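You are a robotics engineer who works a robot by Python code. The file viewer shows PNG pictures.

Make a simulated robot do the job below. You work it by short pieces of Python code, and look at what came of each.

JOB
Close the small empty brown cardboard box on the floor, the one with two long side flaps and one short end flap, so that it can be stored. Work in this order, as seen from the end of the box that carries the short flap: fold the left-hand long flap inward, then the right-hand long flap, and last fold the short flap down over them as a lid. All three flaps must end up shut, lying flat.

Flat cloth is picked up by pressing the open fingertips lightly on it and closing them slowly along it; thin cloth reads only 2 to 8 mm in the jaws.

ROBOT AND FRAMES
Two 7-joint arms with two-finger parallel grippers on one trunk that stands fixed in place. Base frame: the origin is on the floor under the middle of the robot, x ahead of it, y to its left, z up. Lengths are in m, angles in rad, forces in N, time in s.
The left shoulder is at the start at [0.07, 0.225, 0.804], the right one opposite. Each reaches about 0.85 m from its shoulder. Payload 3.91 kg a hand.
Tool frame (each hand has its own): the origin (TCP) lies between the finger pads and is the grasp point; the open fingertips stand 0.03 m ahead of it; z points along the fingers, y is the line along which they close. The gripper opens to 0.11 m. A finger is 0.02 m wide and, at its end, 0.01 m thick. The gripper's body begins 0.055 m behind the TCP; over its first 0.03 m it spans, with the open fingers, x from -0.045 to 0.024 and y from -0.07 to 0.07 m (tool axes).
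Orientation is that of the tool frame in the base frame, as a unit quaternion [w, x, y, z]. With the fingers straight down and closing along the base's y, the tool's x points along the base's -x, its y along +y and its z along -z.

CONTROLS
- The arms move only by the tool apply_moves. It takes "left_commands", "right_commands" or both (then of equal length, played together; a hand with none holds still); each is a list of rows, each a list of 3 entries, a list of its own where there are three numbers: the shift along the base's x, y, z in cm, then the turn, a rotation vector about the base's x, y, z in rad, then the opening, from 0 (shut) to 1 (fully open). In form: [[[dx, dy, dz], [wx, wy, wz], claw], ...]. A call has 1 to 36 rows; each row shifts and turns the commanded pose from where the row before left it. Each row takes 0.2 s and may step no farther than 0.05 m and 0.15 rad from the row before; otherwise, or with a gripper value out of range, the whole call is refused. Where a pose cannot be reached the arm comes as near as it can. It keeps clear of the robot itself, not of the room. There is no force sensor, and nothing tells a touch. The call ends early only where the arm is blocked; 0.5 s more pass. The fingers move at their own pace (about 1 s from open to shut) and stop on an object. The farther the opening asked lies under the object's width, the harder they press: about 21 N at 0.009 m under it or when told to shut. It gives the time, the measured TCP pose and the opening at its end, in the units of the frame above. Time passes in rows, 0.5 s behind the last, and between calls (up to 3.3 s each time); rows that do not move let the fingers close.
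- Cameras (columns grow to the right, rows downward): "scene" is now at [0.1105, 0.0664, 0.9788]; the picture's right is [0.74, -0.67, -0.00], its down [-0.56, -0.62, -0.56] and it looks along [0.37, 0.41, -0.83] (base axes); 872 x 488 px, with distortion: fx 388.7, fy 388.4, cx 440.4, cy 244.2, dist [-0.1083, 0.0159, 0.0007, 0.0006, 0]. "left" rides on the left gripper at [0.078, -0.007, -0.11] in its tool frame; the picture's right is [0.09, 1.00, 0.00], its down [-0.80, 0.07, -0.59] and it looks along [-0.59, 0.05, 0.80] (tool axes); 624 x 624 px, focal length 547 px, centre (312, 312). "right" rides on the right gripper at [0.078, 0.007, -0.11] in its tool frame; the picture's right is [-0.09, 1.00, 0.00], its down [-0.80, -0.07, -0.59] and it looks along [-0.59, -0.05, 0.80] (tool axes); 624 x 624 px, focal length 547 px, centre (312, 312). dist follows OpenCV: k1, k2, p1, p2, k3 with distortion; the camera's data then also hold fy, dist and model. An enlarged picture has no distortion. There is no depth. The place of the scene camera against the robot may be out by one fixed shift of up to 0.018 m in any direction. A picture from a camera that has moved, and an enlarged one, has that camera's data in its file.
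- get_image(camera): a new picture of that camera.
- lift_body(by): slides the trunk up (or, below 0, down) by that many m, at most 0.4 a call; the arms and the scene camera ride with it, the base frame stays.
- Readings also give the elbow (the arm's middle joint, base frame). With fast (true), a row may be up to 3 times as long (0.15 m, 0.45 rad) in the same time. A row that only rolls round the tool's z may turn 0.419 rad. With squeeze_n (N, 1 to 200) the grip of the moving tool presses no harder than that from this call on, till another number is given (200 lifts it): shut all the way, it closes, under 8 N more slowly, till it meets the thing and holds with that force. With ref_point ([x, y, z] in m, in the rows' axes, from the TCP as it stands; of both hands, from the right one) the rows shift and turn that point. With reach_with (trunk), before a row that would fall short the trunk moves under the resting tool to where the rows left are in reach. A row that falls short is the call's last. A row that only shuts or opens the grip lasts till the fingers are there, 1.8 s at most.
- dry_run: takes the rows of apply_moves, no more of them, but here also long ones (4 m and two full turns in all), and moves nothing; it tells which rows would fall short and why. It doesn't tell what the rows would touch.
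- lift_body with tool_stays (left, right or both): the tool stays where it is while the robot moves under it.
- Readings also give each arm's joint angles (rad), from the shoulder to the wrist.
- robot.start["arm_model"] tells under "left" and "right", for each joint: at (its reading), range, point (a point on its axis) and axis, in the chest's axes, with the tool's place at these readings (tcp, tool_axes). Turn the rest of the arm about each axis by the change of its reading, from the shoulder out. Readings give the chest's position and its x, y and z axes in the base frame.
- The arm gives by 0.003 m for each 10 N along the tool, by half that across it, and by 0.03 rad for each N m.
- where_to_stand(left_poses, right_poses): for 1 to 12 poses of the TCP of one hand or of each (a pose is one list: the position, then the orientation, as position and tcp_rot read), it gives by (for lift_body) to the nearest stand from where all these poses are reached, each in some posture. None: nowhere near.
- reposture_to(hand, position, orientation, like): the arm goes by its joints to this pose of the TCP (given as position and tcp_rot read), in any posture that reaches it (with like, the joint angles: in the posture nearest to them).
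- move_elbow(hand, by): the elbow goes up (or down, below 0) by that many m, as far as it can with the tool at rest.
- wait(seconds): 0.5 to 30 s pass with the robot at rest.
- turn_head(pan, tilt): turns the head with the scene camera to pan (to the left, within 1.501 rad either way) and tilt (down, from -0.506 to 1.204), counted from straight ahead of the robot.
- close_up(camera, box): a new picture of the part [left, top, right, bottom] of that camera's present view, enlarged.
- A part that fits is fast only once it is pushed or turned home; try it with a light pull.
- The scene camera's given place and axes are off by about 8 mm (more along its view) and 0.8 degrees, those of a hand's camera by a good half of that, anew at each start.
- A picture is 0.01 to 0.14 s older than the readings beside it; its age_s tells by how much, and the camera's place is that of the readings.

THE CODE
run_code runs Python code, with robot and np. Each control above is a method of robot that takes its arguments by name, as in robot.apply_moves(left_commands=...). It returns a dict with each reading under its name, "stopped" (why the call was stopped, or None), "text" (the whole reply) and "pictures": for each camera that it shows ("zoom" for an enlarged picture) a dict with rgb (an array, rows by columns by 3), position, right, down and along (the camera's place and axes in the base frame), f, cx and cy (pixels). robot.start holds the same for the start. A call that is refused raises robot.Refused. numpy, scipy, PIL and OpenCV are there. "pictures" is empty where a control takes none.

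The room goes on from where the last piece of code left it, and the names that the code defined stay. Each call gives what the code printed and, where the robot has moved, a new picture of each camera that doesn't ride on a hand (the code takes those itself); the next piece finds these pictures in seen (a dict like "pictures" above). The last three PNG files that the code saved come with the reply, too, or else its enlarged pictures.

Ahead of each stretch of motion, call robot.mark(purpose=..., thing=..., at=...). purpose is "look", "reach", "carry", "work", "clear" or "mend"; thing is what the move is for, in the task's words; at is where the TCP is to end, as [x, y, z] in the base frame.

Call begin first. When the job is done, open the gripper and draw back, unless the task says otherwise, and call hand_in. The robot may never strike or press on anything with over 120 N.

Request:
begin()

```text
The code runs in /workdir/runs/start0.
clock: 0.0
left_position: [0.3239, 0.3968, 0.4553]
left_tcp_rot: [0.0, 0.0, 1.0, 0.0]
left_gripper_width: 0.1098
left_joint angles: [-0.428, 1.407, 0.227, 2.079, -1.464, -0.232, 2.014]
left_elbow: [0.0687, 0.5207, 0.7543]
right_position: [0.3032, 0.044, 0.4431]
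right_tcp_rot: [0.0, 0.0, 1.0, 0.0]
right_gripper_width: 0.1099
right_joint angles: [0.007, 0.014, -0.869, 2.002, 0.03, -1.995, 0.841]
right_elbow: [0.0836, -0.2134, 0.5056]
trunk travel left (down, up): [-0.299, 0.641]
chest position: [0.0008, 0.0023, 0.8028]
chest axes: [[1.0, 0.0002, -0.0022], [-0.0002, 1.0, -0.0021], [0.0022, 0.0021, 1.0]]
head pan, tilt: [0.834, 0.979]
at 0 s; pictures: scene
```

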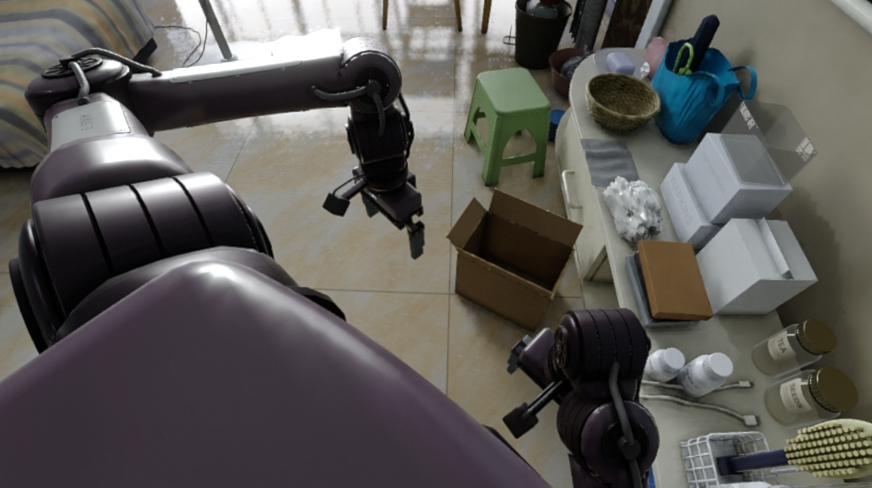

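```python
import json
print(robot.start.keys())
for k,v in robot.start.items():
    if k!='pictures': print(k, v)
p=robot.start['pictures']['scene']
print({k:v for k,v in p.items() if k!='rgb'})
from PIL import Image
z=robot.close_up(camera='scene',box=[420,160,620,350])
print(z['text'])
Z0=z['pictures']['zoom']
print({k:v for k,v in Z0.items() if k!='rgb'}, Z0['rgb'].shape)
Image.fromarray(Z0['rgb']).save('z0.png')
L0=robot.get_image(camera='left')['pictures']['left']; R0=robot.get_image(camera='right')['pictures']['right']
Image.fromarray(L0['rgb']).save('l0.png');Image.fromarray(R0['rgb']).save('r0.png')
```

```text
dict_keys(['stopped', 'text', 'clock', 'left_position', 'left_tcp_rot', 'left_gripper_width', 'left_joint angles', 'left_elbow', 'right_position', 'right_tcp_rot', 'right_gripper_width', 'right_joint angles', 'right_elbow', 'trunk travel left (down, up)', 'chest position', 'chest axes', 'head pan, tilt', 'pictures', 'arm_model'])
stopped None
text clock: 0.0
left_position: [0.3239, 0.3968, 0.4553]
left_tcp_rot: [0.0, 0.0, 1.0, 0.0]
left_gripper_width: 0.1098
left_joint angles: [-0.428, 1.407, 0.227, 2.079, -1.464, -0.232, 2.014]
left_elbow: [0.0687, 0.5207, 0.7543]
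right_position: [0.3032, 0.044, 0.4431]
right_tcp_rot: [0.0, 0.0, 1.0, 0.0]
right_gripper_width: 0.1099
right_joint angles: [0.007, 0.014, -0.869, 2.002, 0.03, -1.995, 0.841]
right_elbow: [0.0836, -0.2134, 0.5056]
trunk travel left (down, up): [-0.299, 0.641]
chest position: [0.0008, 0.0023, 0.8028]
chest axes: [[1.0, 0.0002, -0.0022], [-0.0002, 1.0, -0.0021], [0.0022, 0.0021, 1.0]]
head pan, tilt: [0.834, 0.979]
clock 0.0
left_position [0.3239, 0.3968, 0.4553]
left_tcp_rot [0.0, 0.0, 1.0, 0.0]
left_gripper_width 0.1098
left_joint angles [-0.428, 1.407, 0.227, 2.079, -1.464, -0.232, 2.014]
left_elbow [0.0687, 0.5207, 0.7543]
right_position [0.3032, 0.044, 0.4431]
right_tcp_rot [0.0, 0.0, 1.0, 0.0]
right_gripper_width 0.1099
right_joint angles [0.007, 0.014, -0.869, 2.002, 0.03, -1.995, 0.841]
right_elbow [0.0836, -0.2134, 0.5056]
trunk travel left (down, up) [-0.299, 0.641]
chest position [0.0008, 0.0023, 0.8028]
chest axes [[1.0, 0.0002, -0.0022], [-0.0002, 1.0, -0.0021], [0.0022, 0.0021, 1.0]]
head pan, tilt [0.834, 0.979]
arm_model {'left': {'at': [-0.42813, 1.40621, 0.22724, 2.07939, -1.46363, -0.23178, 2.01428], 'range': [[-1.15192, 2.96706], [-0.40143, 2.56563], [-2.56563, 2.56563], [0.03491, 2.51327], [-1.46608, 1.46608], [-2.00713, 2.00713], [-3.00197, 3.00197]], 'point': [[0.0682, 0.1533, 0.0007], [0.0682, 0.2233, 0.0008], [0.0622, 0.3121, -0.0124], [0.0675, 0.5201, -0.0473], [0.329, 0.41, -0.0812], [0.3218, 0.3947, -0.1543], [0.3219, 0.3948, -0.2093]], 'axis': [[0.0, -1.0, -0.0021], [0.9107, 0.0009, -0.4132], [0.0677, -0.9868, 0.1471], [-0.192, -0.1575, -0.9687], [-0.4177, -0.88, 0.2259], [-0.9035, 0.4286, -0.001], [-0.0026, -0.0032, 1.0]], 'slides': [False, False, False, False, False, False, False], 'tcp': [0.3223, 0.3953, -0.3443], 'tool_axes': [[-1.0, -0.0005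, -0.0026], [-0.0005, 1.0, 0.0031], [0.0026, 0.0032, -1.0]]}, 'right': {'at': [0.00628, 0.01326, -0.86848, 2.00207, 0.0295, -1.99421, 0.84107], 'range': [[-1.15192, 2.96706], [-0.40143, 2.56563], [-2.56563, 2.56563], [0.03491, 2.51327], [-1.46608, 1.46608], [-2.00713, 2.00713], [-3.00197, 3.00197]], 'point': [[0.0683, -0.1567, 0.0], [0.0683, -0.2267, -0.0001], [0.069, -0.2277, -0.0901], [0.0837, -0.2148, -0.3002], [0.2555, -0.0097, -0.2], [0.301, 0.0412, -0.1689], [0.3012, 0.0414, -0.2239]], 'axis': [[0.0, -1.0, -0.0021], [-1.0, 0.0, -0.0085], [0.0085, -0.0112, -0.9999], [0.7632, -0.646, 0.0137], [0.2778, 0.3088, -0.9097], [0.7457, -0.6663, 0.0015], [0.0043, 0.0026, -1.0]], 'slides': [False, False, False, False, False, False, False], 'tcp': [0.3018, 0.0417, -0.3589], 'tool_axes': [[-1.0, -0.0004, -0.0043], [-0.0004, 1.0, 0.0026], [0.0043, 0.0026, -1.0]]}}
{'position': array([0.1105, 0.0664, 0.9788]), 'right': array([ 7.405e-01, -6.720e-01, -2.000e-04]), 'down': array([-0.559 , -0.6159, -0.5551]), 'along': array([ 0.3729,  0.4112, -0.8318]), 'f': 388.7, 'cx': 440.4, 'cy': 244.2, 'fy': 388.4, 'dist': array([-0.1083,  0.0159,  0.0007,  0.0006,  0.    ]), 'model': 'radial', 'age_s': 0.109}
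2.49 times; it has an f, cx and cy of its own
{'position': array([0.1105, 0.0664, 0.9788]), 'right': array([ 7.405e-01, -6.720e-01, -2.000e-04]), 'down': array([-0.559 , -0.6159, -0.5551]), 'along': array([ 0.3729,  0.4112, -0.8318]), 'f': 967.1, 'cx': 231.1, 'cy': 215.7, 'age_s': 0.109} (487, 872, 3)
at 0 s; pictures: z0.png, l0.png, r0.png
```

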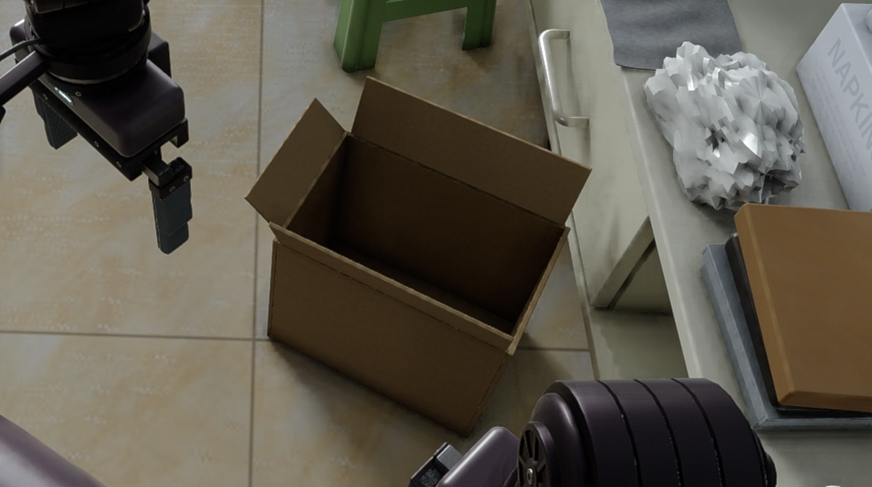

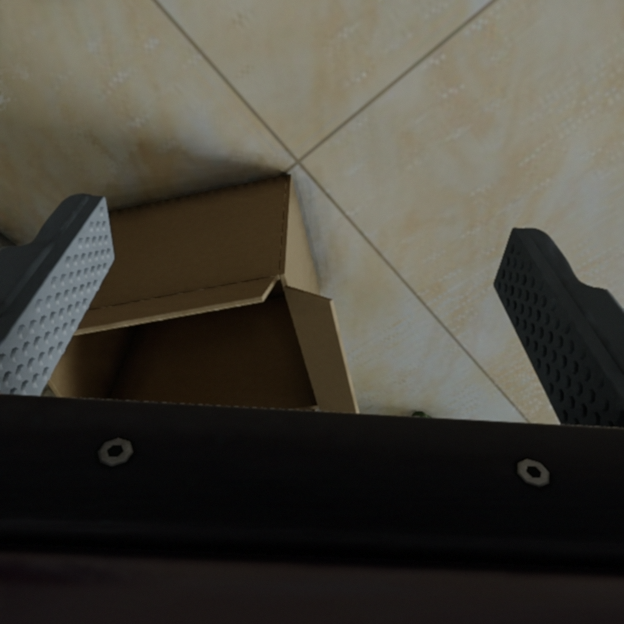

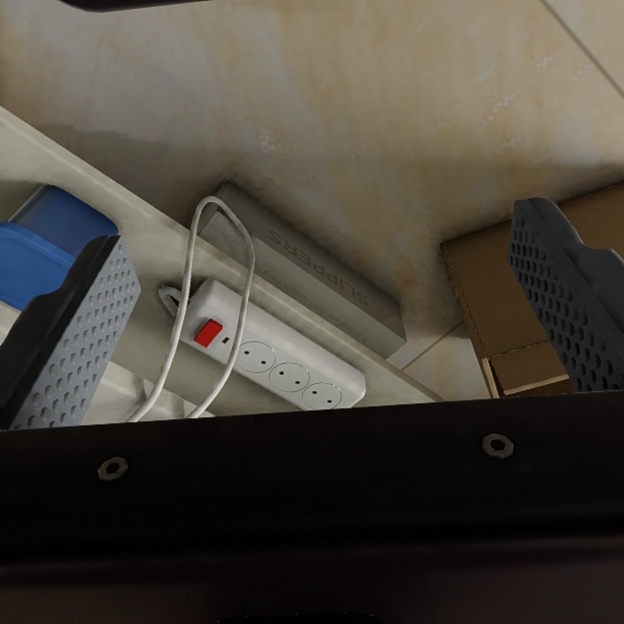

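```python
import cv2
def save(P,name,gain=1.0,gamma=1.0):
    im=(np.clip((P['rgb']/255.*gain),0,1)**gamma*255).astype(np.uint8)
    Image.fromarray(im).save(name)
Z1=robot.close_up(camera='scene',box=[435,180,595,270])['pictures']['zoom']
Z2=robot.close_up(camera='scene',box=[435,250,595,340])['pictures']['zoom']
save(Z1,'z1.png',1.3,0.7);save(Z2,'z2.png',1.3,0.7)
for Z in (Z1,Z2,L0,R0): print({k:v for k,v in Z.items() if k!='rgb'}, Z['rgb'].shape)
ZL=robot.close_up(camera='left',box=[40,140,380,430])['pictures']['zoom']
save(ZL,'zl.png',1.5,0.7)
print({k:v for k,v in ZL.items() if k!='rgb'}, ZL['rgb'].shape)
```

```text
{'position': array([0.1105, 0.0664, 0.9788]), 'right': array([ 7.405e-01, -6.720e-01, -2.000e-04]), 'down': array([-0.559 , -0.6159, -0.5551]), 'along': array([ 0.3729,  0.4112, -0.8318]), 'f': 2063.4, 'cx': 31.8, 'cy': 348.1, 'age_s': 0.109} (487, 872, 3)
{'position': array([0.1105, 0.0664, 0.9788]), 'right': array([ 7.405e-01, -6.720e-01, -2.000e-04]), 'down': array([-0.559 , -0.6159, -0.5551]), 'along': array([ 0.3729,  0.4112, -0.8318]), 'f': 2054.5, 'cx': 32.3, 'cy': -31.0, 'age_s': 0.109} (487, 872, 3)
{'position': array([0.2451, 0.3905, 0.566 ]), 'right': array([-8.95e-02,  9.96e-01, -1.00e-04]), 'down': array([0.8022, 0.0721, 0.5927]), 'along': array([ 0.5903,  0.053 , -0.8054]), 'f': 546.9, 'cx': 312.0, 'cy': 312.0, 'age_s': 0.129} (624, 624, 3)
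{'position': array([0.2261, 0.0508, 0.5516]), 'right': array([ 0.087 ,  0.9962, -0.0028]), 'down': array([ 0.8   , -0.0682,  0.596 ]), 'along': array([ 0.5936, -0.0541, -0.8029]), 'f': 546.9, 'cx': 312.0, 'cy': 312.0, 'age_s': 0.139} (624, 624, 3)
{'position': array([0.2451, 0.3905, 0.566 ]), 'right': array([-8.95e-02,  9.96e-01, -1.00e-04]), 'down': array([0.8022, 0.0721, 0.5927]), 'along': array([ 0.5903,  0.053 , -0.8054]), 'f': 1003.7, 'cx': 499.2, 'cy': 361.6, 'age_s': 0.129} (624, 624, 3)
at 0 s; pictures: z1.png, z2.png, zl.png
```

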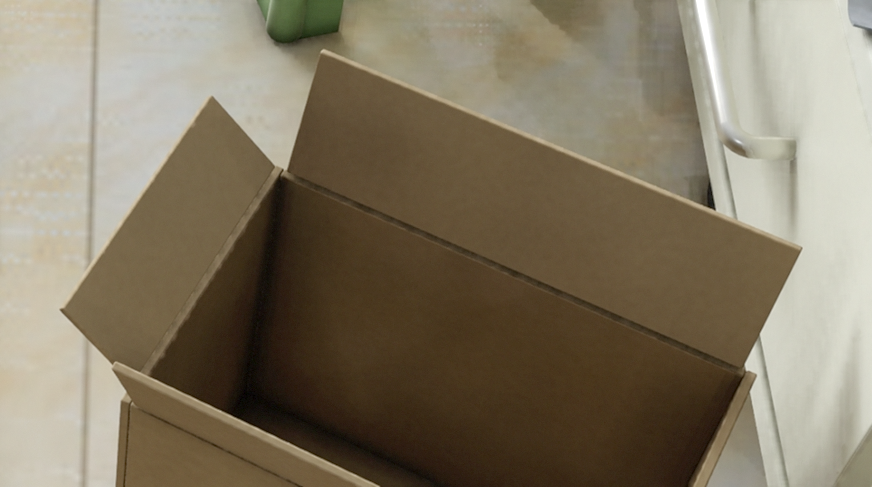

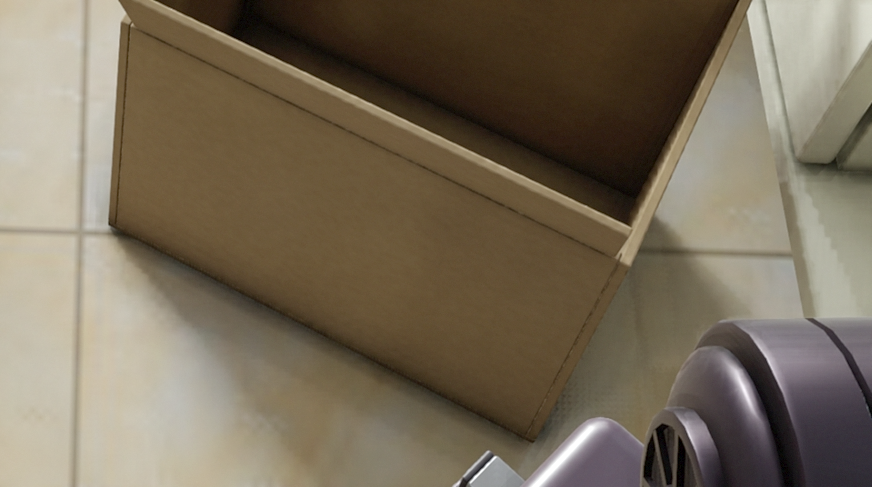

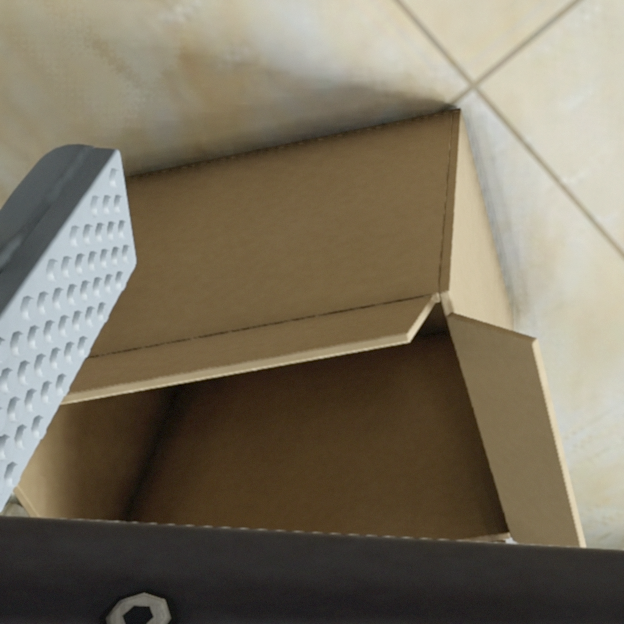

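```python
def ray(P,u,v):
    if 'dist' in P and P['dist'] is not None:
        K=np.array([[P['f'],0,P['cx']],[0,P.get('fy',P['f']),P['cy']],[0,0,1]])
        x,y=cv2.undistortPoints(np.array([[[u,v]]],float),K,np.array(P['dist'],float))[0,0]
    else:
        x,y=(u-P['cx'])/P['f'],(v-P['cy'])/P['f']
    d=P['along']+x*P['right']+y*P['down']
    return np.array(P['position']),d/np.linalg.norm(d)
def proj(P,X):
    X=np.atleast_2d(X)-P['position']
    c=np.stack([X@P['right'],X@P['down'],X@P['along']],1)
    if 'dist' in P and P['dist'] is not None:
        K=np.array([[P['f'],0,P['cx']],[0,P.get('fy',P['f']),P['cy']],[0,0,1]])
        return cv2.projectPoints(c,np.zeros(3),np.zeros(3),K,np.array(P['dist'],float))[0][:,0]
    return np.stack([P['cx']+P['f']*c[:,0]/c[:,2],P['cy']+P['f']*c[:,1]/c[:,2]],1)
def onz(P,u,v,z=0):
    o,d=ray(P,u,v); return o+d*(z-o[2])/d[2]
def tri(*obs):
    A=np.zeros((3,3));b=np.zeros(3)
    rs=[ray(*o) for o in obs]
    for o,d in rs:
        M=np.eye(3)-np.outer(d,d);A+=M;b+=M@o
    X=np.linalg.solve(A,b)
    return X,[np.linalg.norm(np.cross(X-o,d)) for o,d in rs]
np.set_printoptions(precision=4,suppress=True,linewidth=160)
print('A0',onz(Z2,109,226),onz(ZL,460,109),tri((Z2,109,226),(ZL,460,109)))
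print('B0',onz(Z2,533,441),onz(R0,440,243),tri((Z2,533,441),(R0,440,243)))
print('tile',onz(Z2,80,232),onz(ZL,474,85))
print('A1',tri((Z2,121,22),(ZL,450,293)))
print('nearflap tip A',tri((Z1,113,364),(ZL,410,342)))
print('nearflap tip B',tri((Z2,632,230),(R0,482,360)))
print('short tip',tri((Z1,62,310),(ZL,536,338)))
ZR=robot.close_up(camera='right',box=[400,190,624,414])['pictures']['zoom']
save(ZR,'zr.png',1.5,0.7)
```

```text
A0 [0.4696 0.4021 0.    ] [0.4775 0.3881 0.    ] (array([0.4567, 0.388 , 0.0431]), [np.float64(0.0028263802442975642), np.float64(0.002826380244297552)])
B0 [0.544  0.1745 0.    ] [0.5481 0.1686 0.    ] (array([ 0.5484,  0.1722, -0.0045]), [np.float64(0.003527117064766266), np.float64(0.003527117064766107)])
tile [ 0.4558  0.4098 -0.    ] [0.4621 0.3952 0.    ]
A1 (array([0.4558, 0.3898, 0.2335]), [np.float64(0.0013363439734146007), np.float64(0.001336343973414693)])
nearflap tip A (array([0.4369, 0.3779, 0.2951]), [np.float64(0.0011746301415339745), np.float64(0.001174630141534131)])
nearflap tip B (array([0.5845, 0.186 , 0.1583]), [np.float64(0.005527692188375371), np.float64(0.005527692188375325)])
short tip (array([0.4502, 0.4222, 0.2704]), [np.float64(9.700683443511049e-05), np.float64(9.700683443486982e-05)])
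at 0 s; pictures: zr.png
```

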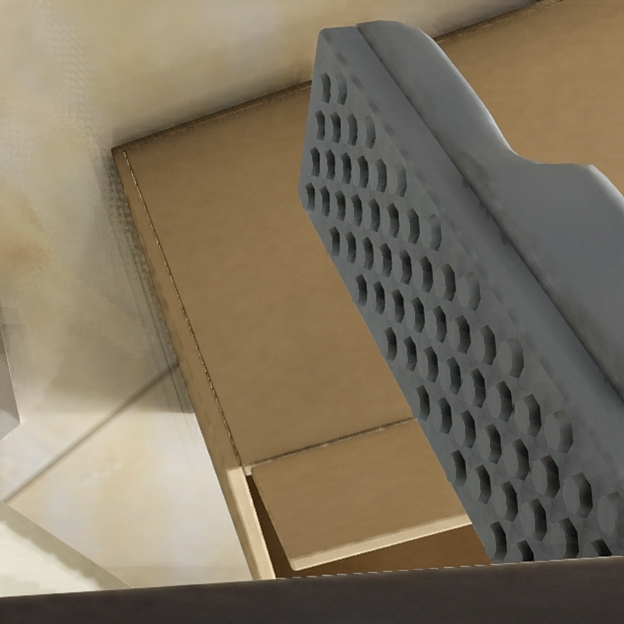

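```python
from scipy.optimize import least_squares
from scipy.spatial.transform import Rotation as Rot
# box frame: origin at floor centre; u along length toward the short flap end; v across, toward far side (+x-ish)
def boxaxes(yaw):
    u=np.array([-np.sin(yaw),np.cos(yaw),0]); v=np.array([np.cos(yaw),np.sin(yaw),0]); return u,v
names=['cx','cy','yaw','L','W','H','fl','fs','aN','aF','aS','gl','gs','hN','hF','hS']
x0=dict(cx=.57,cy=.30,yaw=.3,L=.235,W=.13,H=.2,fl=.065,fs=.065,aN=0.3,aF=0.3,aS=0.5,gl=.004,gs=.003,hN=0,hF=0,hS=0)
def pts(p):
    u,v=boxaxes(p['yaw']);z=np.array([0,0,1.]);c=np.array([p['cx'],p['cy'],0])
    B=lambda a,b,h:c+a*u+b*v+h*z
    L,W,H=p['L']/2,p['W']/2,p['H']
    d=dict(A0=B(L,-W,0),B0=B(-L,-W,0),D0=B(L,W,0),C0=B(-L,W,0),A1=B(L,-W,H),B1=B(-L,-W,H),D1=B(L,W,H),C1=B(-L,W,H))
    l=L-p['gl'];w=W-p['gs'];t=.0015
    for s,n in ((1,'A'),(-1,'B')):
        d['Nh'+n]=B(s*l,-W+t,H+p['hN']); d['Nt'+n]=B(s*l,-W+t-p['fl']*np.sin(p['aN']),H+p['hN']+p['fl']*np.cos(p['aN']))
        d['Fh'+n]=B(s*l,W-t,H+p['hF']); d['Ft'+n]=B(s*l,W-t+p['fl']*np.sin(p['aF']),H+p['hF']+p['fl']*np.cos(p['aF']))
    for s,n in ((-1,'N'),(1,'F')):
        d['Sh'+n]=B(L-t,s*w,H+p['hS']); d['St'+n]=B(L-t+p['fs']*np.sin(p['aS']),s*w,H+p['hS']+p['fs']*np.cos(p['aS']))
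    return d
obs=[('s',Z2,'A0',109,226),('l',ZL,'A0',460,109),('s',Z2,'B0',533,441),('r',ZR,'B0',111,149),
('s',Z2,'A1',121,22),('s',Z1,'A1',122,401),('l',ZL,'A1',450,293),('s',Z2,'B1',630,266),('r',ZR,'B1',228,468),
('s',Z1,'D1',279,167),('s',Z1,'C1',756,374),('s',Z1,'FtA',323,51),('s',Z1,'FtB',802,248),('s',Z1,'FhA',287,172),('s',Z1,'FhB',744,369),
('s',Z1,'NtA',113,365),('s',Z2,'NtB',631,231),('l',ZL,'NtA',409,339),('r',ZR,'NtB',293,564),('s',Z2,'NhA',133,24),('s',Z2,'NhB',616,258),('l',ZL,'NhA',437,295),('r',ZR,'NhB',248,467),
('s',Z1,'StN',62,310),('s',Z1,'StF',212,96),('l',ZL,'StN',535,338),('s',Z1,'ShF',275,168),('l',ZL,'ShN',451,316)]
def corr(P,e,local):
    # e: shift(3), rot(3) in camera axes
    A=np.stack([P['right'],P['down'],P['along']],1)
    Q=dict(P);Q['position']=P['position']+A@e[:3]
    A2=A@Rot.from_rotvec(e[3:]).as_matrix()
    Q['right'],Q['down'],Q['along']=A2.T
    return Q
def res(x):
    p=dict(zip(names,x));E=dict(zip('slr',x[len(names):].reshape(3,6)))
    d=pts(p);r=[]
    for c,P,n,u_,v_ in obs:
        r+=list((proj(corr(P,E[c],1),d[n])[0]-[u_,v_])/2.5)
    r+=list(E['s']/np.array([.008,.008,.01,.008,.008,.008]))
    for c in 'lr': r+=list(E[c]/np.array([.003,.003,.004,.005,.005,.005]))
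    r+=[p['hN']/.004,p['hF']/.004,p['hS']/.004]
    return np.array(r)
sol=least_squares(res,np.r_[[x0[n] for n in names],np.zeros(18)])
BP=dict(zip(names,sol.x));E=dict(zip('slr',sol.x[len(names):].reshape(3,6)))
sd=np.sqrt(np.diag(np.linalg.inv(sol.jac.T@sol.jac)))
for n,s in zip(names,sd):print(n,round(BP[n],4),round(s,4))
print(E,sol.cost)
print(sol.fun[:2*len(obs)].reshape(-1,2).T*2.5)
for k,v in pts(BP).items():print(k,v)
S0=robot.start['pictures']['scene']
ZS=robot.close_up(camera='scene',box=[440,40,872,400])['pictures']['zoom']
save(ZS,'zs.png',1.1,0.8)
```

```text
cx 0.5869 0.0035
cy 0.3032 0.0027
yaw 0.3053 0.0074
L 0.2392 0.002
W 0.1558 0.0018
H 0.1993 0.0015
fl 0.0695 0.0021
fs 0.0475 0.0012
aN 0.3613 0.013
aF 0.3062 0.0521
aS 0.8798 0.031
gl 0.0061 0.0004
gs 0.0072 0.0008
hN -0.0002 0.001
hF 0.0003 0.0016
hS 0.0063 0.0015
{'s': array([0.0108, 0.0054, 0.0011, 0.0032, 0.0004, 0.0033]), 'l': array([ 0.0026, -0.0014,  0.0013, -0.0003,  0.0033,  0.0017]), 'r': array([-0.0011,  0.0007, -0.001 ,  0.0003, -0.0022, -0.0006])} 9.082300011683651
[[ 0.0182  1.5461 -0.7423 -0.9195  1.0792 -0.0318 -0.8266 -1.4053  0.1537 -1.5545  0.2291 -0.6514  0.7643  0.5084 -1.7619  0.4767  1.2653  2.1174 -0.4258
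   2.6424 -0.0621 -0.6834  0.7906  0.2815 -0.8595  0.3619 -0.1177 -1.7117]
 [-1.3772  1.0937  1.4449 -0.633   0.0471  0.3769 -1.3598  0.198   0.8539 -2.0667 -0.8831 -1.27    0.8779 -0.3713  0.5129 -0.8236  1.3334 -1.1158  0.4496
   1.5507 -1.1637  1.8969 -0.748   0.5617  0.9438  1.496  -0.0274 -2.0224]]
A0 [0.4767 0.3938 0.    ]
B0 [0.5486 0.1657 0.    ]
D0 [0.6253 0.4407 0.    ]
C0 [0.6972 0.2125 0.    ]
A1 [0.4767 0.3938 0.1993]
B1 [0.5486 0.1657 0.1993]
D1 [0.6253 0.4407 0.1993]
C1 [0.6972 0.2125 0.1993]
NhA [0.48   0.3885 0.1991]
NtA [0.4565 0.3811 0.2642]
FhA [0.6257 0.4344 0.1996]
FtA [0.6457 0.4407 0.2659]
NhB [0.5482 0.1719 0.1991]
NtB [0.5248 0.1646 0.2642]
FhB [0.6939 0.2179 0.1996]
FtB [0.7139 0.2242 0.2659]
ShN [0.484  0.3946 0.2056]
StN [0.473  0.4295 0.2358]
ShF [0.6189 0.4371 0.2056]
StF [0.6079 0.472  0.2358]
at 0 s; pictures: zs.png
```

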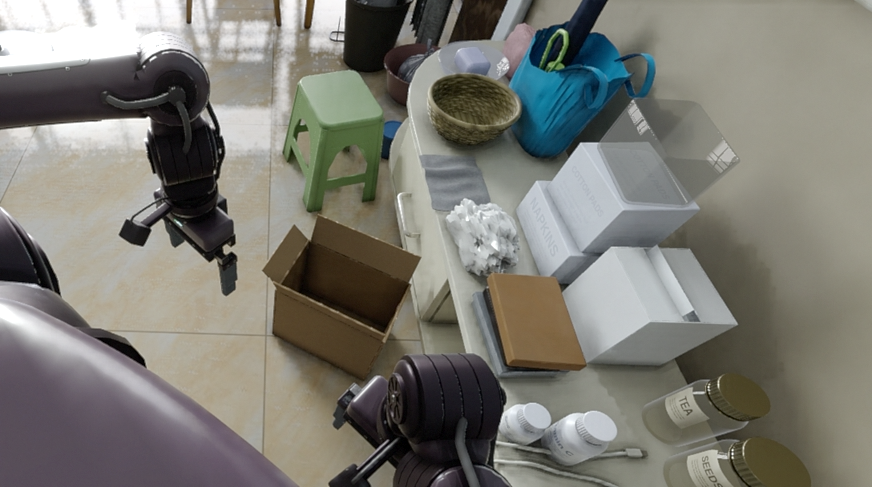

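```python
Z0c=corr(Z0,E['s'],1);ZSc=corr(ZS,E['s'],1);R0c=corr(R0,E['r'],1);S0c=corr(S0,E['s'],1)
for z in (0,0.03,0.06): print('bottom edge',z,onz(Z0c,589,310,z),onz(Z0c,598,378,z),onz(Z0c,530,10,z),'R',onz(R0c,0,106,z),onz(R0c,443,401,z))
for z in (0.35,0.4,0.45,0.5): print('top edge',z,onz(Z0c,597,0,z),onz(Z0c,690,375,z),onz(ZSc,407,100,z),onz(S0c,655,487,z))
for z in (0.2,0.25,0.3,0.35): print('handle',z,onz(Z0c,545,35,z),onz(Z0c,560,120,z))
print('stool',onz(Z0c,355,70),onz(Z0c,480,48))
print('slippers', onz(R0c,405,343),onz(R0c,225,182))
Z3=robot.close_up(camera='scene',box=[530,100,700,330])['pictures']['zoom']
save(Z3,'z3.png',1.1,0.8)
Z4=robot.close_up(camera='scene',box=[480,280,760,488])['pictures']['zoom']
save(Z4,'z4.png',1.1,0.7)
```

```text
bottom edge 0 [0.7698 0.1704 0.    ] [0.7078 0.1135 0.    ] [1.1051 0.5146 0.    ] R [ 0.3564 -0.2735  0.    ] [0.8079 0.1836 0.    ]
bottom edge 0.03 [0.7497 0.1669 0.03  ] [0.6896 0.1118 0.03  ] [1.0747 0.5005 0.03  ] R [ 0.3493 -0.256   0.03  ] [0.7763 0.1763 0.03  ]
bottom edge 0.06 [0.7296 0.1634 0.06  ] [0.6713 0.11   0.06  ] [1.0443 0.4864 0.06  ] R [ 0.3422 -0.2384  0.06  ] [0.7447 0.1691 0.06  ]
top edge 0.35 [0.8055 0.3167 0.35  ] [0.5447 0.0509 0.35  ] [0.9922 0.4979 0.35  ] [ 0.3421 -0.1525  0.35  ]
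top edge 0.4 [0.7503 0.2958 0.4   ] [0.5104 0.0513 0.4   ] [0.9221 0.4625 0.4   ] [ 0.324  -0.1358  0.4   ]
top edge 0.45 [0.6951 0.275  0.45  ] [0.4761 0.0517 0.45  ] [0.852  0.4272 0.45  ] [ 0.3059 -0.1191  0.45  ]
top edge 0.5 [0.6399 0.2542 0.5   ] [0.4418 0.0522 0.5   ] [0.7819 0.3919 0.5   ] [ 0.2878 -0.1024  0.5   ]
handle 0.2 [0.8833 0.3853 0.2   ] [0.797  0.3002 0.2   ]
handle 0.25 [0.8338 0.364  0.25  ] [0.7531 0.2845 0.25  ]
handle 0.3 [0.7843 0.3428 0.3   ] [0.7091 0.2687 0.3   ]
handle 0.35 [0.7348 0.3216 0.35  ] [0.6652 0.253  0.35  ]
stool [0.8397 0.6033 0.    ] [0.9957 0.5153 0.    ]
slippers [0.6951 0.1281 0.    ] [ 0.4538 -0.0667  0.    ]
at 0 s; pictures: z3.png, z4.png
```

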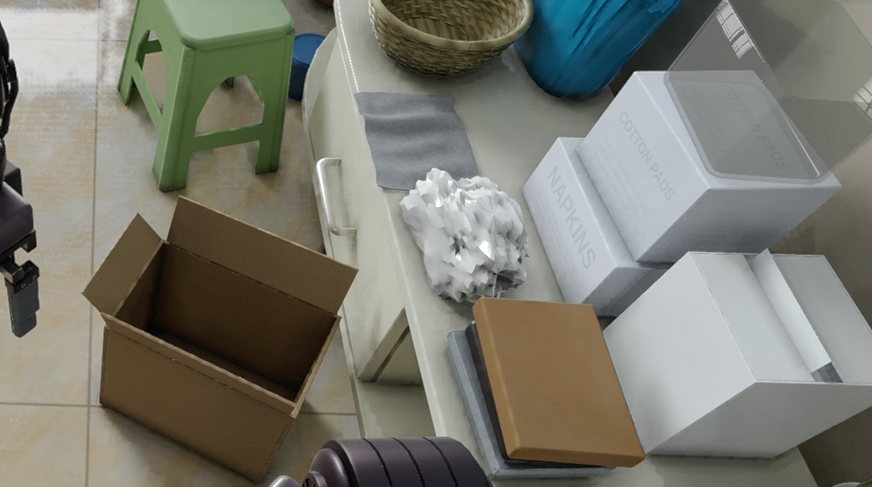

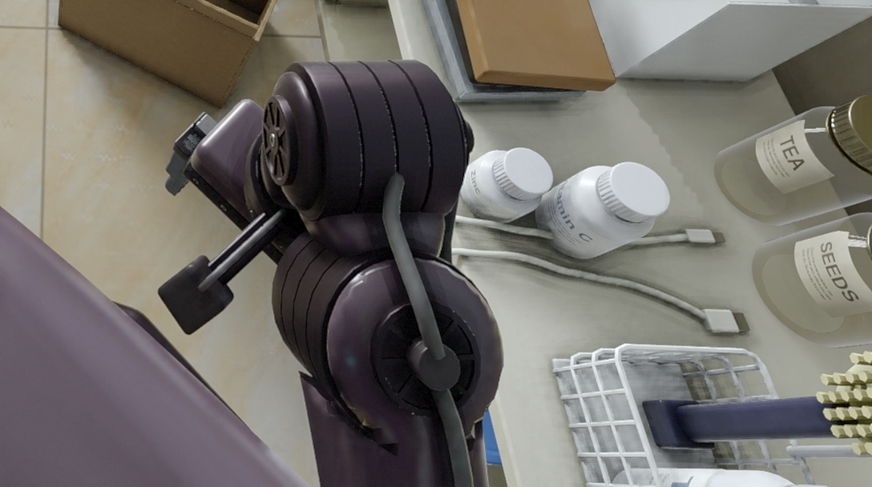

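```python
U,V=boxaxes(BP['yaw']);Zv=np.array([0,0,1.]);C=np.array([BP['cx'],BP['cy'],0])
def B(a,b,h): return C+a*U+b*V+h*Zv
def q2R(q): return Rot.from_quat([q[1],q[2],q[3],q[0]])
def R2q(R): x,y,z,w=R.as_quat(); return [w,x,y,z]
Rdown=q2R([0,0,1,0]);Rw=Rot.from_rotvec([0,0,BP['yaw']])*Rdown
poses=[list(B(*p))+R2q(Rw) for p in [(0.03,0.125,0.33),(0.03,0.125,0.28),(0.03,0.03,0.225),(0.03,-0.125,0.28),(0.03,-0.03,0.225),(0.18,0,0.25),(0.09,0,0.23)]]
print(np.array(poses))
try:
    print(robot.where_to_stand(left_poses=[[float(x) for x in p] for p in poses])['text'])
except Exception as e: print(e)
AM=robot.start['arm_model']
def fk(hand,q):
    m=AM[hand];R=np.eye(3);t=np.zeros(3);P=[]
    for i in range(7):
        p=np.array(m['point'][i]);a=np.array(m['axis'][i]);a=a/np.linalg.norm(a)
        P.append(R@p+t)
        Ri=Rot.from_rotvec(a*(q[i]-m['at'][i])).as_matrix()
        t=R@(p-Ri@p)+t;R=R@Ri
    return R@np.array(m['tcp'])+t,R@np.array(m['tool_axes']).T,np.array(P)
def ik(hand,pos,R,q0,chest):
    rg=np.array(AM[hand]['range'])
    def f(q):
        p,Rm,_=fk(hand,q)
        return np.r_[(p+chest-pos)*100,Rot.from_matrix(Rm@R.as_matrix().T).as_rotvec()*30,(q-q0)*0.03]
    s=least_squares(f,np.clip(q0,rg[:,0]+.031,rg[:,1]-.031),bounds=(rg[:,0]+.03,rg[:,1]-.03))
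    return s.x,np.linalg.norm(s.fun[:6])
for dz in (-0.1,-0.15,-0.2,-0.25,-0.29):
    ch=np.array([0.0008,0.0023,0.8028+dz]);q=np.array(AM['left']['at']);print(dz)
    for p in poses:
        q,e=ik('left',np.array(p[:3]),Rw,q,ch);print('  ',q.round(2),round(e,2),(fk('left',q)[2][3]+ch).round(2))
```

```text
[[ 0.6971  0.3694  0.33    0.     -0.1521  0.9884  0.    ]
 [ 0.6971  0.3694  0.28    0.     -0.1521  0.9884  0.    ]
 [ 0.6065  0.3408  0.225   0.     -0.1521  0.9884  0.    ]
 [ 0.4587  0.2942  0.28    0.     -0.1521  0.9884  0.    ]
 [ 0.5493  0.3228  0.225   0.     -0.1521  0.9884  0.    ]
 [ 0.5328  0.4748  0.25    0.     -0.1521  0.9884  0.    ]
 [ 0.5599  0.389   0.23    0.     -0.1521  0.9884  0.    ]]
by: None
-0.1
   [ 1.21  0.21  0.08  0.12 -0.   -1.34  0.08] 0.73 [0.35 0.29 0.62]
   [ 1.14  0.2   0.09  0.12  0.   -1.24  0.08] 2.06 [0.34 0.29 0.6 ]
   [ 0.62  0.12  0.17  0.83  0.01 -1.46  0.08] 0.0 [0.26 0.27 0.47]
   [ 0.06  0.02  0.16  1.74  0.03 -1.81  0.11] 0.0 [0.11 0.23 0.41]
   [ 0.37  0.07  0.18  1.2   0.02 -1.58  0.09] 0.0 [0.2  0.25 0.43]
   [ 0.46  0.24  0.45  1.07 -0.1  -1.59 -0.11] 0.0 [0.21 0.31 0.45]
   [ 0.46  0.15  0.29  1.06 -0.02 -1.55  0.01] 0.0 [0.22 0.28 0.45]
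-0.15
   [-1.12  2.54  0.47  1.21 -0.68  0.54  2.61] 9.87 [0.3  0.39 0.75]
   [-1.12  2.54  0.38  1.28 -0.54  0.5   2.69] 11.95 [0.3  0.39 0.75]
   [-1.12  2.54  0.3   1.48 -0.46  0.38  2.79] 9.22 [0.3  0.39 0.75]
   [-1.05  2.54  0.35  1.8  -0.62  0.24  2.92] 0.0 [0.3  0.39 0.76]
   [-1.12  2.54  0.3   1.59 -0.48  0.32  2.83] 6.16 [0.3  0.39 0.75]
   [-1.12  2.54 -0.01  1.36 -0.26  0.54  2.74] 3.01 [0.3  0.4  0.74]
   [-1.12  2.54  0.19  1.47 -0.4   0.41  2.77] 5.62 [0.3  0.39 0.74]
-0.2
   [-1.12  2.54  0.58  1.13 -0.85  0.57  2.5 ] 8.43 [0.3  0.39 0.7 ]
   [-1.12  2.54  0.47  1.21 -0.68  0.54  2.61] 9.87 [0.3  0.39 0.7 ]
   [-1.12  2.54  0.39  1.42 -0.6   0.44  2.73] 6.25 [0.3  0.39 0.7 ]
   [-0.91  2.48  0.38  1.87 -0.74  0.3   2.9 ] 0.0 [0.27 0.4  0.74]
   [-1.12  2.54  0.4   1.53 -0.63  0.38  2.78] 2.96 [0.3  0.39 0.7 ]
   [-1.12  2.49  0.14  1.26 -0.49  0.63  2.59] 0.0 [0.29 0.41 0.69]
   [-1.12  2.54  0.28  1.4  -0.55  0.49  2.71] 2.4 [0.3  0.39 0.7 ]
-0.25
   [-1.12  2.54  0.71  1.05 -1.04  0.57  2.37] 7.66 [0.3  0.39 0.65]
   [-1.12  2.54  0.58  1.13 -0.85  0.57  2.5 ] 8.43 [0.3  0.39 0.65]
   [-1.12  2.54  0.5   1.34 -0.77  0.5   2.65] 3.87 [0.3  0.39 0.65]
   [-0.82  2.38  0.49  1.9  -0.93  0.34  2.84] 0.0 [0.25 0.42 0.69]
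   [-1.12  2.54  0.53  1.45 -0.82  0.45  2.7 ] 0.38 [0.3  0.39 0.65]
   [-1.03  2.39  0.31  1.28 -0.81  0.6   2.39] 0.0 [0.27 0.43 0.65]
   [-1.12  2.52  0.41  1.31 -0.77  0.56  2.59] 0.0 [0.3  0.39 0.65]
-0.29
   [-1.12  2.54  0.83  0.99 -1.2   0.53  2.27] 7.48 [0.3  0.38 0.61]
   [-1.12  2.54  0.69  1.07 -1.    0.57  2.4 ] 7.76 [0.3  0.39 0.61]
   [-1.12  2.54  0.61  1.28 -0.93  0.53  2.56] 2.49 [0.3  0.39 0.61]
   [-0.79  2.31  0.63  1.9  -1.11  0.37  2.78] 0.0 [0.23 0.44 0.65]
   [-1.07  2.5   0.6   1.45 -0.96  0.47  2.64] 0.0 [0.29 0.39 0.62]
   [-0.96  2.35  0.38  1.28 -0.97  0.6   2.3 ] 0.0 [0.26 0.43 0.62]
   [-1.07  2.47  0.51  1.32 -0.94  0.55  2.49] 0.0 [0.29 0.4  0.62]
at 0 s; pictures: scene
```

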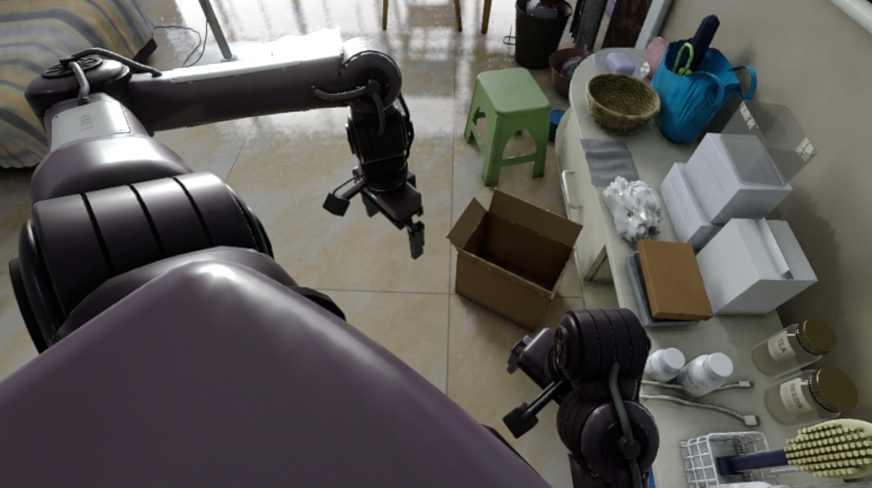

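```python
def Rt(tilt,yaw=None):  # tilt>0: fingers lean toward +V (away from robot)
    yaw=BP['yaw'] if yaw is None else yaw
    return Rot.from_rotvec([0,0,yaw])*Rot.from_rotvec([0,-tilt,0])*Rdown
def tcp_from_tip(tip,R): return np.array(tip)-R.apply([0,0,0.03])
print(Rt(0.3).apply([0,0,1]))
keys=[((0.03,0.125,0.30),.35),((0.03,0.125,0.25),.35),((0.03,0.085,0.255),.25),((0.03,0.03,0.2),0.05),((0.03,-0.125,0.29),0),((0.03,-0.125,0.25),0),((0.03,-0.03,0.2),0),((0.18,0,0.22),0),((0.09,0,0.205),0)]
PS=[(tcp_from_tip(B(*k),Rt(t)),Rt(t)) for k,t in keys]
print(robot.where_to_stand(left_poses=[[float(x) for x in list(p)+R2q(R)] for p,R in PS])['text'])
from scipy.spatial.transform import Slerp
for dz in (-0.1,-0.15,-0.2,-0.25):
    ch=np.array([0.0008,0.0023,0.8028+dz]);q=np.array(AM['left']['at']);print(dz)
    p0=np.array([0.3239,0.3968,0.4553+dz]);Rp=Rdown
    for p,R in PS:
        sl=Slerp([0,1],Rot.concatenate([Rp,R]))
        for s in np.linspace(0,1,12)[1:]:
            q,e=ik('left',p0+(p-p0)*s,sl(s),q,ch)
        p0,Rp=p,R
        print('  ',q.round(2),round(e,2),(fk('left',q)[2][3]+ch).round(2))
```

```text
[ 0.2819  0.0888 -0.9553]
by: -0.2
-0.1
   [-1.12  2.54  0.35  1.39 -0.42  0.17  2.74] 7.78 [0.3  0.39 0.8 ]
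   [-1.12  2.54  0.28  1.45 -0.33  0.12  2.78] 11.01 [0.3  0.39 0.8 ]
   [-1.12  2.54  0.29  1.47 -0.39  0.18  2.78] 9.1 [0.3  0.39 0.8 ]
   [-1.12  2.54  0.24  1.55 -0.36  0.27  2.82] 11.8 [0.3  0.39 0.8 ]
   [-1.09  2.52  0.38  1.78 -0.63  0.22  2.9 ] 0.0 [0.3  0.39 0.8 ]
   [-1.12  2.54  0.31  1.78 -0.51  0.18  2.91] 2.07 [0.3  0.39 0.8 ]
   [-1.12  2.54  0.23  1.63 -0.39  0.26  2.85] 9.45 [0.3  0.39 0.8 ]
   [-1.12  2.51 -0.03  1.44 -0.21  0.43  2.75] 6.74 [0.3  0.4  0.79]
   [-1.12  2.54  0.13  1.53 -0.32  0.34  2.8 ] 8.92 [0.3  0.39 0.79]
-0.15
   [-1.12  2.54  0.45  1.32 -0.55  0.22  2.69] 5.03 [0.3  0.39 0.75]
   [-1.12  2.54  0.35  1.39 -0.42  0.17  2.74] 7.78 [0.3  0.39 0.75]
   [-1.12  2.54  0.38  1.41 -0.5   0.24  2.74] 5.96 [0.3  0.39 0.75]
   [-1.12  2.54  0.31  1.49 -0.46  0.33  2.79] 8.32 [0.3  0.39 0.75]
   [-0.96  2.45  0.42  1.85 -0.76  0.27  2.87] 0.0 [0.27 0.41 0.78]
   [-1.08  2.48  0.43  1.79 -0.7   0.22  2.87] 0.0 [0.29 0.4  0.75]
   [-1.12  2.54  0.31  1.58 -0.5   0.32  2.82] 5.82 [0.3  0.39 0.75]
   [-1.12  2.54 -0.01  1.36 -0.26  0.54  2.74] 3.01 [0.3  0.4  0.74]
   [-1.12  2.54  0.19  1.47 -0.42  0.42  2.77] 5.27 [0.3  0.39 0.74]
-0.2
   [-1.12  2.54  0.57  1.24 -0.7   0.27  2.6 ] 2.91 [0.3  0.39 0.7 ]
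   [-1.12  2.54  0.45  1.32 -0.55  0.22  2.69] 5.03 [0.3  0.39 0.7 ]
   [-1.12  2.54  0.49  1.33 -0.65  0.3   2.67] 3.37 [0.3  0.39 0.7 ]
   [-1.12  2.54  0.4   1.43 -0.6   0.4   2.74] 5.31 [0.3  0.39 0.7 ]
   [-0.85  2.39  0.48  1.89 -0.91  0.33  2.84] 0.0 [0.25 0.42 0.74]
   [-0.96  2.41  0.48  1.86 -0.84  0.26  2.85] 0.0 [0.27 0.42 0.72]
   [-1.12  2.54  0.41  1.52 -0.65  0.39  2.77] 2.67 [0.3  0.39 0.7 ]
   [-1.12  2.5   0.13  1.26 -0.48  0.64  2.6 ] 0.0 [0.29 0.4  0.69]
   [-1.12  2.54  0.29  1.39 -0.57  0.5   2.7 ] 2.12 [0.3  0.39 0.7 ]
-0.25
   [-1.12  2.54  0.71  1.15 -0.89  0.3   2.49] 1.52 [0.3  0.39 0.65]
   [-1.12  2.54  0.57  1.24 -0.7   0.27  2.6 ] 2.91 [0.3  0.39 0.65]
   [-1.12  2.54  0.62  1.25 -0.84  0.34  2.58] 1.49 [0.3  0.39 0.65]
   [-1.12  2.54  0.51  1.35 -0.77  0.45  2.66] 2.92 [0.3  0.39 0.65]
   [-0.77  2.33  0.59  1.9  -1.08  0.38  2.8 ] 0.0 [0.23 0.44 0.7 ]
   [-0.87  2.33  0.57  1.89 -1.01  0.31  2.81] 0.0 [0.24 0.43 0.68]
   [-1.12  2.54  0.54  1.44 -0.85  0.45  2.69] 0.17 [0.3  0.39 0.65]
   [-1.04  2.38  0.33  1.27 -0.83  0.59  2.37] 0.0 [0.27 0.43 0.65]
   [-1.12  2.51  0.44  1.31 -0.81  0.55  2.56] 0.0 [0.3  0.4  0.65]
at 0 s; pictures: scene
```

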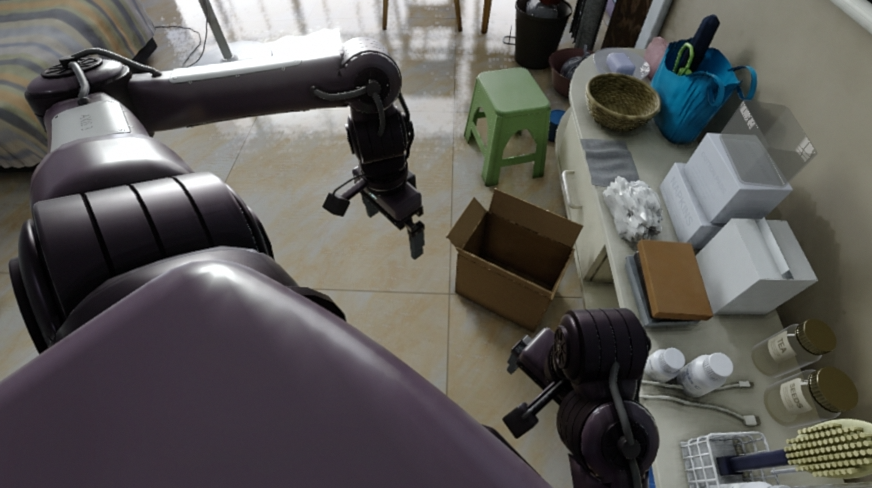

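```python
def rows_from(p0,R0_,wps,step=0.03,rstep=0.1,claw0=None):
    # wps: list of (pos,R,claw[,step])
    rows=[];p=np.array(p0,float);R=R0_
    for w in wps:
        q,Rq,c=w[:3];st=w[3] if len(w)>3 else step
        d=np.array(q)-p;rv=(Rq*R.inv()).as_rotvec()
        n=max(1,int(np.ceil(np.linalg.norm(d)/st-1e-6)),int(np.ceil(np.linalg.norm(rv)/rstep-1e-6)))
        for i in range(n): rows.append([[float(x) for x in d/n*100],[float(x) for x in rv/n],float(c)])
        p=np.array(q,float);R=Rq
    return rows
for d in (0.15,0.2,0.25):
    off=np.array([0,0,d])
    wps=[(np.array([0.3239,0.3968,0.4553])+off,Rdown,0)]+[(p+off,R,0) for p,R in PS]
    rows=rows_from([0.3239,0.3968,0.4553],Rdown,wps,step=1,rstep=3)
    print(d,robot.dry_run(left_commands=rows)['text'])
```

```text
0.15 left hand would fall short: row 1, 2, 3, 4, 5, 6, 8, 9, 10 (row 1: joint 1, 5 at its end (1 is at the shoulder); short by 0.112 m and 0.0 rad; another posture of the arm reaches the last pose; with reach_with the robot looks for a place from which the rows are in reach)
0.2 left hand would fall short: row 1, 2, 3, 4, 5, 6, 8, 10 (row 1: joint 1, 5 at its end (1 is at the shoulder); short by 0.162 m and 0.0 rad; another posture of the arm reaches the last pose; with reach_with the robot looks for a place from which the rows are in reach)
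0.25 left hand would fall short: row 1, 2, 3, 4, 5 (row 1: joint 1, 5 at its end (1 is at the shoulder); short by 0.212 m and 0.0 rad; another posture of the arm reaches the last pose; with reach_with the robot looks for a place from which the rows are in reach)
at 0 s; pictures: scene
```

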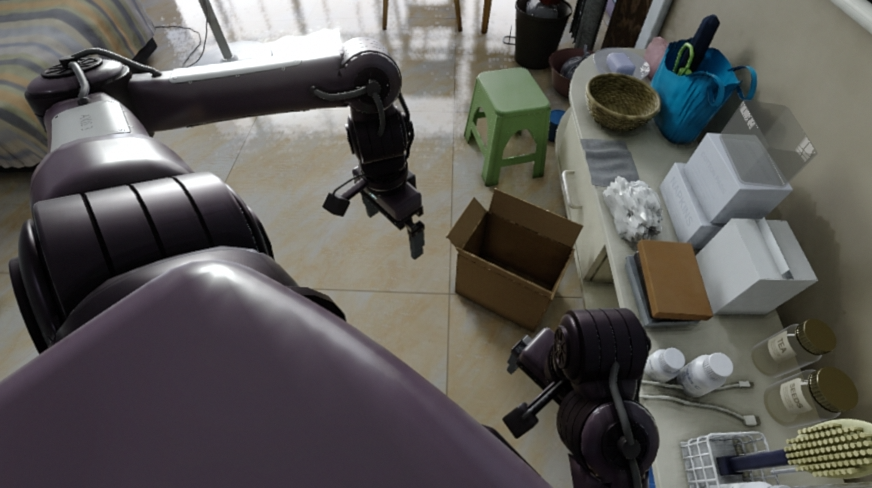

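```python
for d in (0.15,0.2,0.25,0.29):
    off=np.array([0,0,d])
    wps=[(p+off,R,0) for p,R in PS]
    rows=rows_from([0.3239,0.3968,0.4553],Rdown,wps,step=1,rstep=3)
    print(d,robot.dry_run(left_commands=rows)['text'])
qn=np.array([0.8,0.4,0.2,0.8,-0.2,-1.3,0.1])
ch0=np.array([0.0008,0.0023,0.8028])
for d in (0.15,0.2,0.25):
    ch=ch0-[0,0,d];q=qn.copy();print(d)
    for p,R in PS:
        q,e=ik('left',p,R,qn,ch);P=fk('left',q)[2]+ch
        print('  ',q.round(2),round(e,2),P[3].round(2),P[4].round(2))
qT,e=ik('left',PS[0][0]+[0,0,0.2],PS[0][1],qn,ch0)
q0=np.array(AM['left']['at'])
for s in np.linspace(0,1,11):
    p,Rm,P=fk('left',q0+(qT-q0)*s);print(round(s,1),(p+ch0).round(3),Rm[:,2].round(2),Rm[:,0].round(2),(P[3]+ch0).round(2))
```

```text
0.15 left hand would fall short: row 1, 2, 3, 4, 5, 7, 8, 9 (row 1: joint 1, 2 at its end (1 is at the shoulder); short by 0.063 m and 0.07 rad; another posture of the arm reaches the last pose; with reach_with the robot looks for a place from which the rows are in reach)
0.2 left hand would fall short: row 1, 2, 3, 4, 5, 7, 9 (row 1: joint 1, 2 at its end (1 is at the shoulder); short by 0.03 m and 0.035 rad; another posture of the arm reaches the last pose; with reach_with the robot looks for a place from which the rows are in reach)
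0.25 every row is in reach
0.29 left hand would fall short: row 2, 4 (row 2: joint 1, 2 at its end (1 is at the shoulder); short by 0.031 m and 0.0 rad; another posture of the arm reaches the last pose; with reach_with the robot looks for a place from which the rows are in reach)
0.15
   [ 0.71  0.18  0.14  1.08 -0.13 -1.45  0.23] 0.0 [0.28 0.28 0.44] [0.55 0.34 0.49]
   [ 0.68  0.18  0.12  0.97 -0.12 -1.33  0.23] 0.0 [0.27 0.28 0.44] [0.55 0.34 0.45]
   [ 0.61  0.15  0.16  1.12 -0.14 -1.5   0.23] 0.0 [0.26 0.27 0.42] [0.53 0.34 0.46]
   [ 0.56  0.12  0.19  1.08 -0.14 -1.6   0.22] 0.0 [0.24 0.27 0.41] [0.52 0.33 0.41]
   [ 0.12  0.02  0.17  1.9   0.   -1.98  0.13] 1.85 [0.12 0.24 0.36] [0.39 0.28 0.46]
   [ 0.11 -0.01  0.21  1.83 -0.08 -1.94  0.18] 0.0 [0.12 0.23 0.36] [0.39 0.29 0.44]
   [ 0.38  0.07  0.22  1.34 -0.13 -1.73  0.2 ] 0.0 [0.2  0.25 0.38] [0.48 0.32 0.41]
   [ 0.48  0.23  0.5   1.19 -0.25 -1.73  0.01] 0.0 [0.22 0.3  0.41] [0.46 0.45 0.43]
   [ 0.47  0.14  0.33  1.21 -0.18 -1.7   0.13] 0.0 [0.22 0.28 0.4 ] [0.49 0.38 0.42]
0.2
   [ 0.76  0.18  0.15  1.14 -0.14 -1.57  0.22] 0.0 [0.29 0.28 0.4 ] [0.55 0.34 0.48]
   [ 0.71  0.18  0.14  1.08 -0.13 -1.45  0.23] 0.0 [0.28 0.28 0.39] [0.55 0.34 0.44]
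   [ 0.65  0.15  0.17  1.21 -0.14 -1.63  0.22] 0.0 [0.26 0.27 0.38] [0.54 0.34 0.45]
   [ 0.57  0.11  0.21  1.19 -0.13 -1.73  0.2 ] 0.0 [0.25 0.26 0.36] [0.52 0.33 0.4 ]
   [ 0.12  0.02  0.17  1.98  0.   -1.98  0.13] 5.15 [0.13 0.24 0.31] [0.38 0.28 0.44]
   [ 0.12  0.02  0.17  1.92  0.   -1.98  0.13] 2.52 [0.12 0.24 0.31] [0.38 0.28 0.42]
   [ 0.41  0.06  0.22  1.44 -0.11 -1.86  0.19] 0.0 [0.21 0.25 0.34] [0.48 0.31 0.4 ]
   [ 0.51  0.23  0.5   1.29 -0.23 -1.86 -0.02] 0.0 [0.23 0.3  0.36] [0.46 0.45 0.42]
   [ 0.49  0.14  0.34  1.32 -0.16 -1.83  0.1 ] 0.0 [0.23 0.27 0.35] [0.49 0.37 0.41]
0.25
   [ 0.82  0.18  0.15  1.18 -0.14 -1.67  0.21] 0.0 [0.3  0.28 0.37] [0.56 0.34 0.47]
   [ 0.76  0.18  0.15  1.14 -0.14 -1.57  0.22] 0.0 [0.29 0.28 0.35] [0.55 0.34 0.43]
   [ 0.71  0.15  0.18  1.26 -0.13 -1.74  0.2 ] 0.0 [0.28 0.27 0.34] [0.54 0.34 0.44]
   [ 0.61  0.11  0.21  1.27 -0.12 -1.85  0.19] 0.0 [0.26 0.26 0.32] [0.53 0.33 0.4 ]
   [ 0.14  0.02  0.17  2.05  0.   -1.98  0.13] 8.41 [0.13 0.24 0.26] [0.37 0.28 0.41]
   [ 0.12  0.02  0.17  1.99  0.   -1.98  0.13] 5.81 [0.13 0.24 0.26] [0.38 0.28 0.39]
   [ 0.45  0.09  0.18  1.52 -0.   -1.98  0.11] 0.15 [0.22 0.26 0.29] [0.48 0.31 0.39]
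   [ 0.56  0.24  0.49  1.36 -0.2  -1.97 -0.05] 0.0 [0.24 0.31 0.32] [0.47 0.45 0.41]
   [ 0.54  0.14  0.33  1.39 -0.14 -1.95  0.08] 0.0 [0.24 0.27 0.31] [0.49 0.37 0.4 ]
0.0 [0.323 0.398 0.458] [ 0.  0. -1.] [-1. -0. -0.] [0.07 0.52 0.76]
0.1 [0.398 0.413 0.468] [ 0.26  0.   -0.97] [-0.97 -0.01 -0.26] [0.06 0.51 0.72]
0.2 [0.463 0.436 0.486] [ 0.46  0.05 -0.89] [-0.89 -0.03 -0.46] [0.07 0.5  0.69]
0.3 [0.516 0.464 0.506] [ 0.59  0.12 -0.8 ] [-0.8  -0.06 -0.6 ] [0.08 0.49 0.65]
0.4 [0.555 0.491 0.522] [ 0.65  0.22 -0.72] [-0.72 -0.11 -0.68] [0.1  0.47 0.63]
0.5 [0.585 0.51  0.53 ] [ 0.66  0.3  -0.69] [-0.68 -0.16 -0.72] [0.12 0.44 0.6 ]
0.6 [0.61  0.517 0.531] [ 0.63  0.35 -0.7 ] [-0.67 -0.21 -0.71] [0.15 0.41 0.59]
0.7 [0.631 0.507 0.526] [ 0.57  0.36 -0.74] [-0.7  -0.27 -0.66] [0.19 0.38 0.58]
0.8 [0.652 0.478 0.52 ] [ 0.49  0.32 -0.81] [-0.75 -0.32 -0.58] [0.22 0.35 0.58]
0.9 [0.671 0.431 0.52 ] [ 0.41  0.23 -0.88] [-0.82 -0.33 -0.47] [0.26 0.32 0.59]
1.0 [0.687 0.366 0.528] [ 0.33  0.1  -0.94] [-0.9  -0.28 -0.34] [0.29 0.28 0.6 ]
at 0 s; pictures: scene
```

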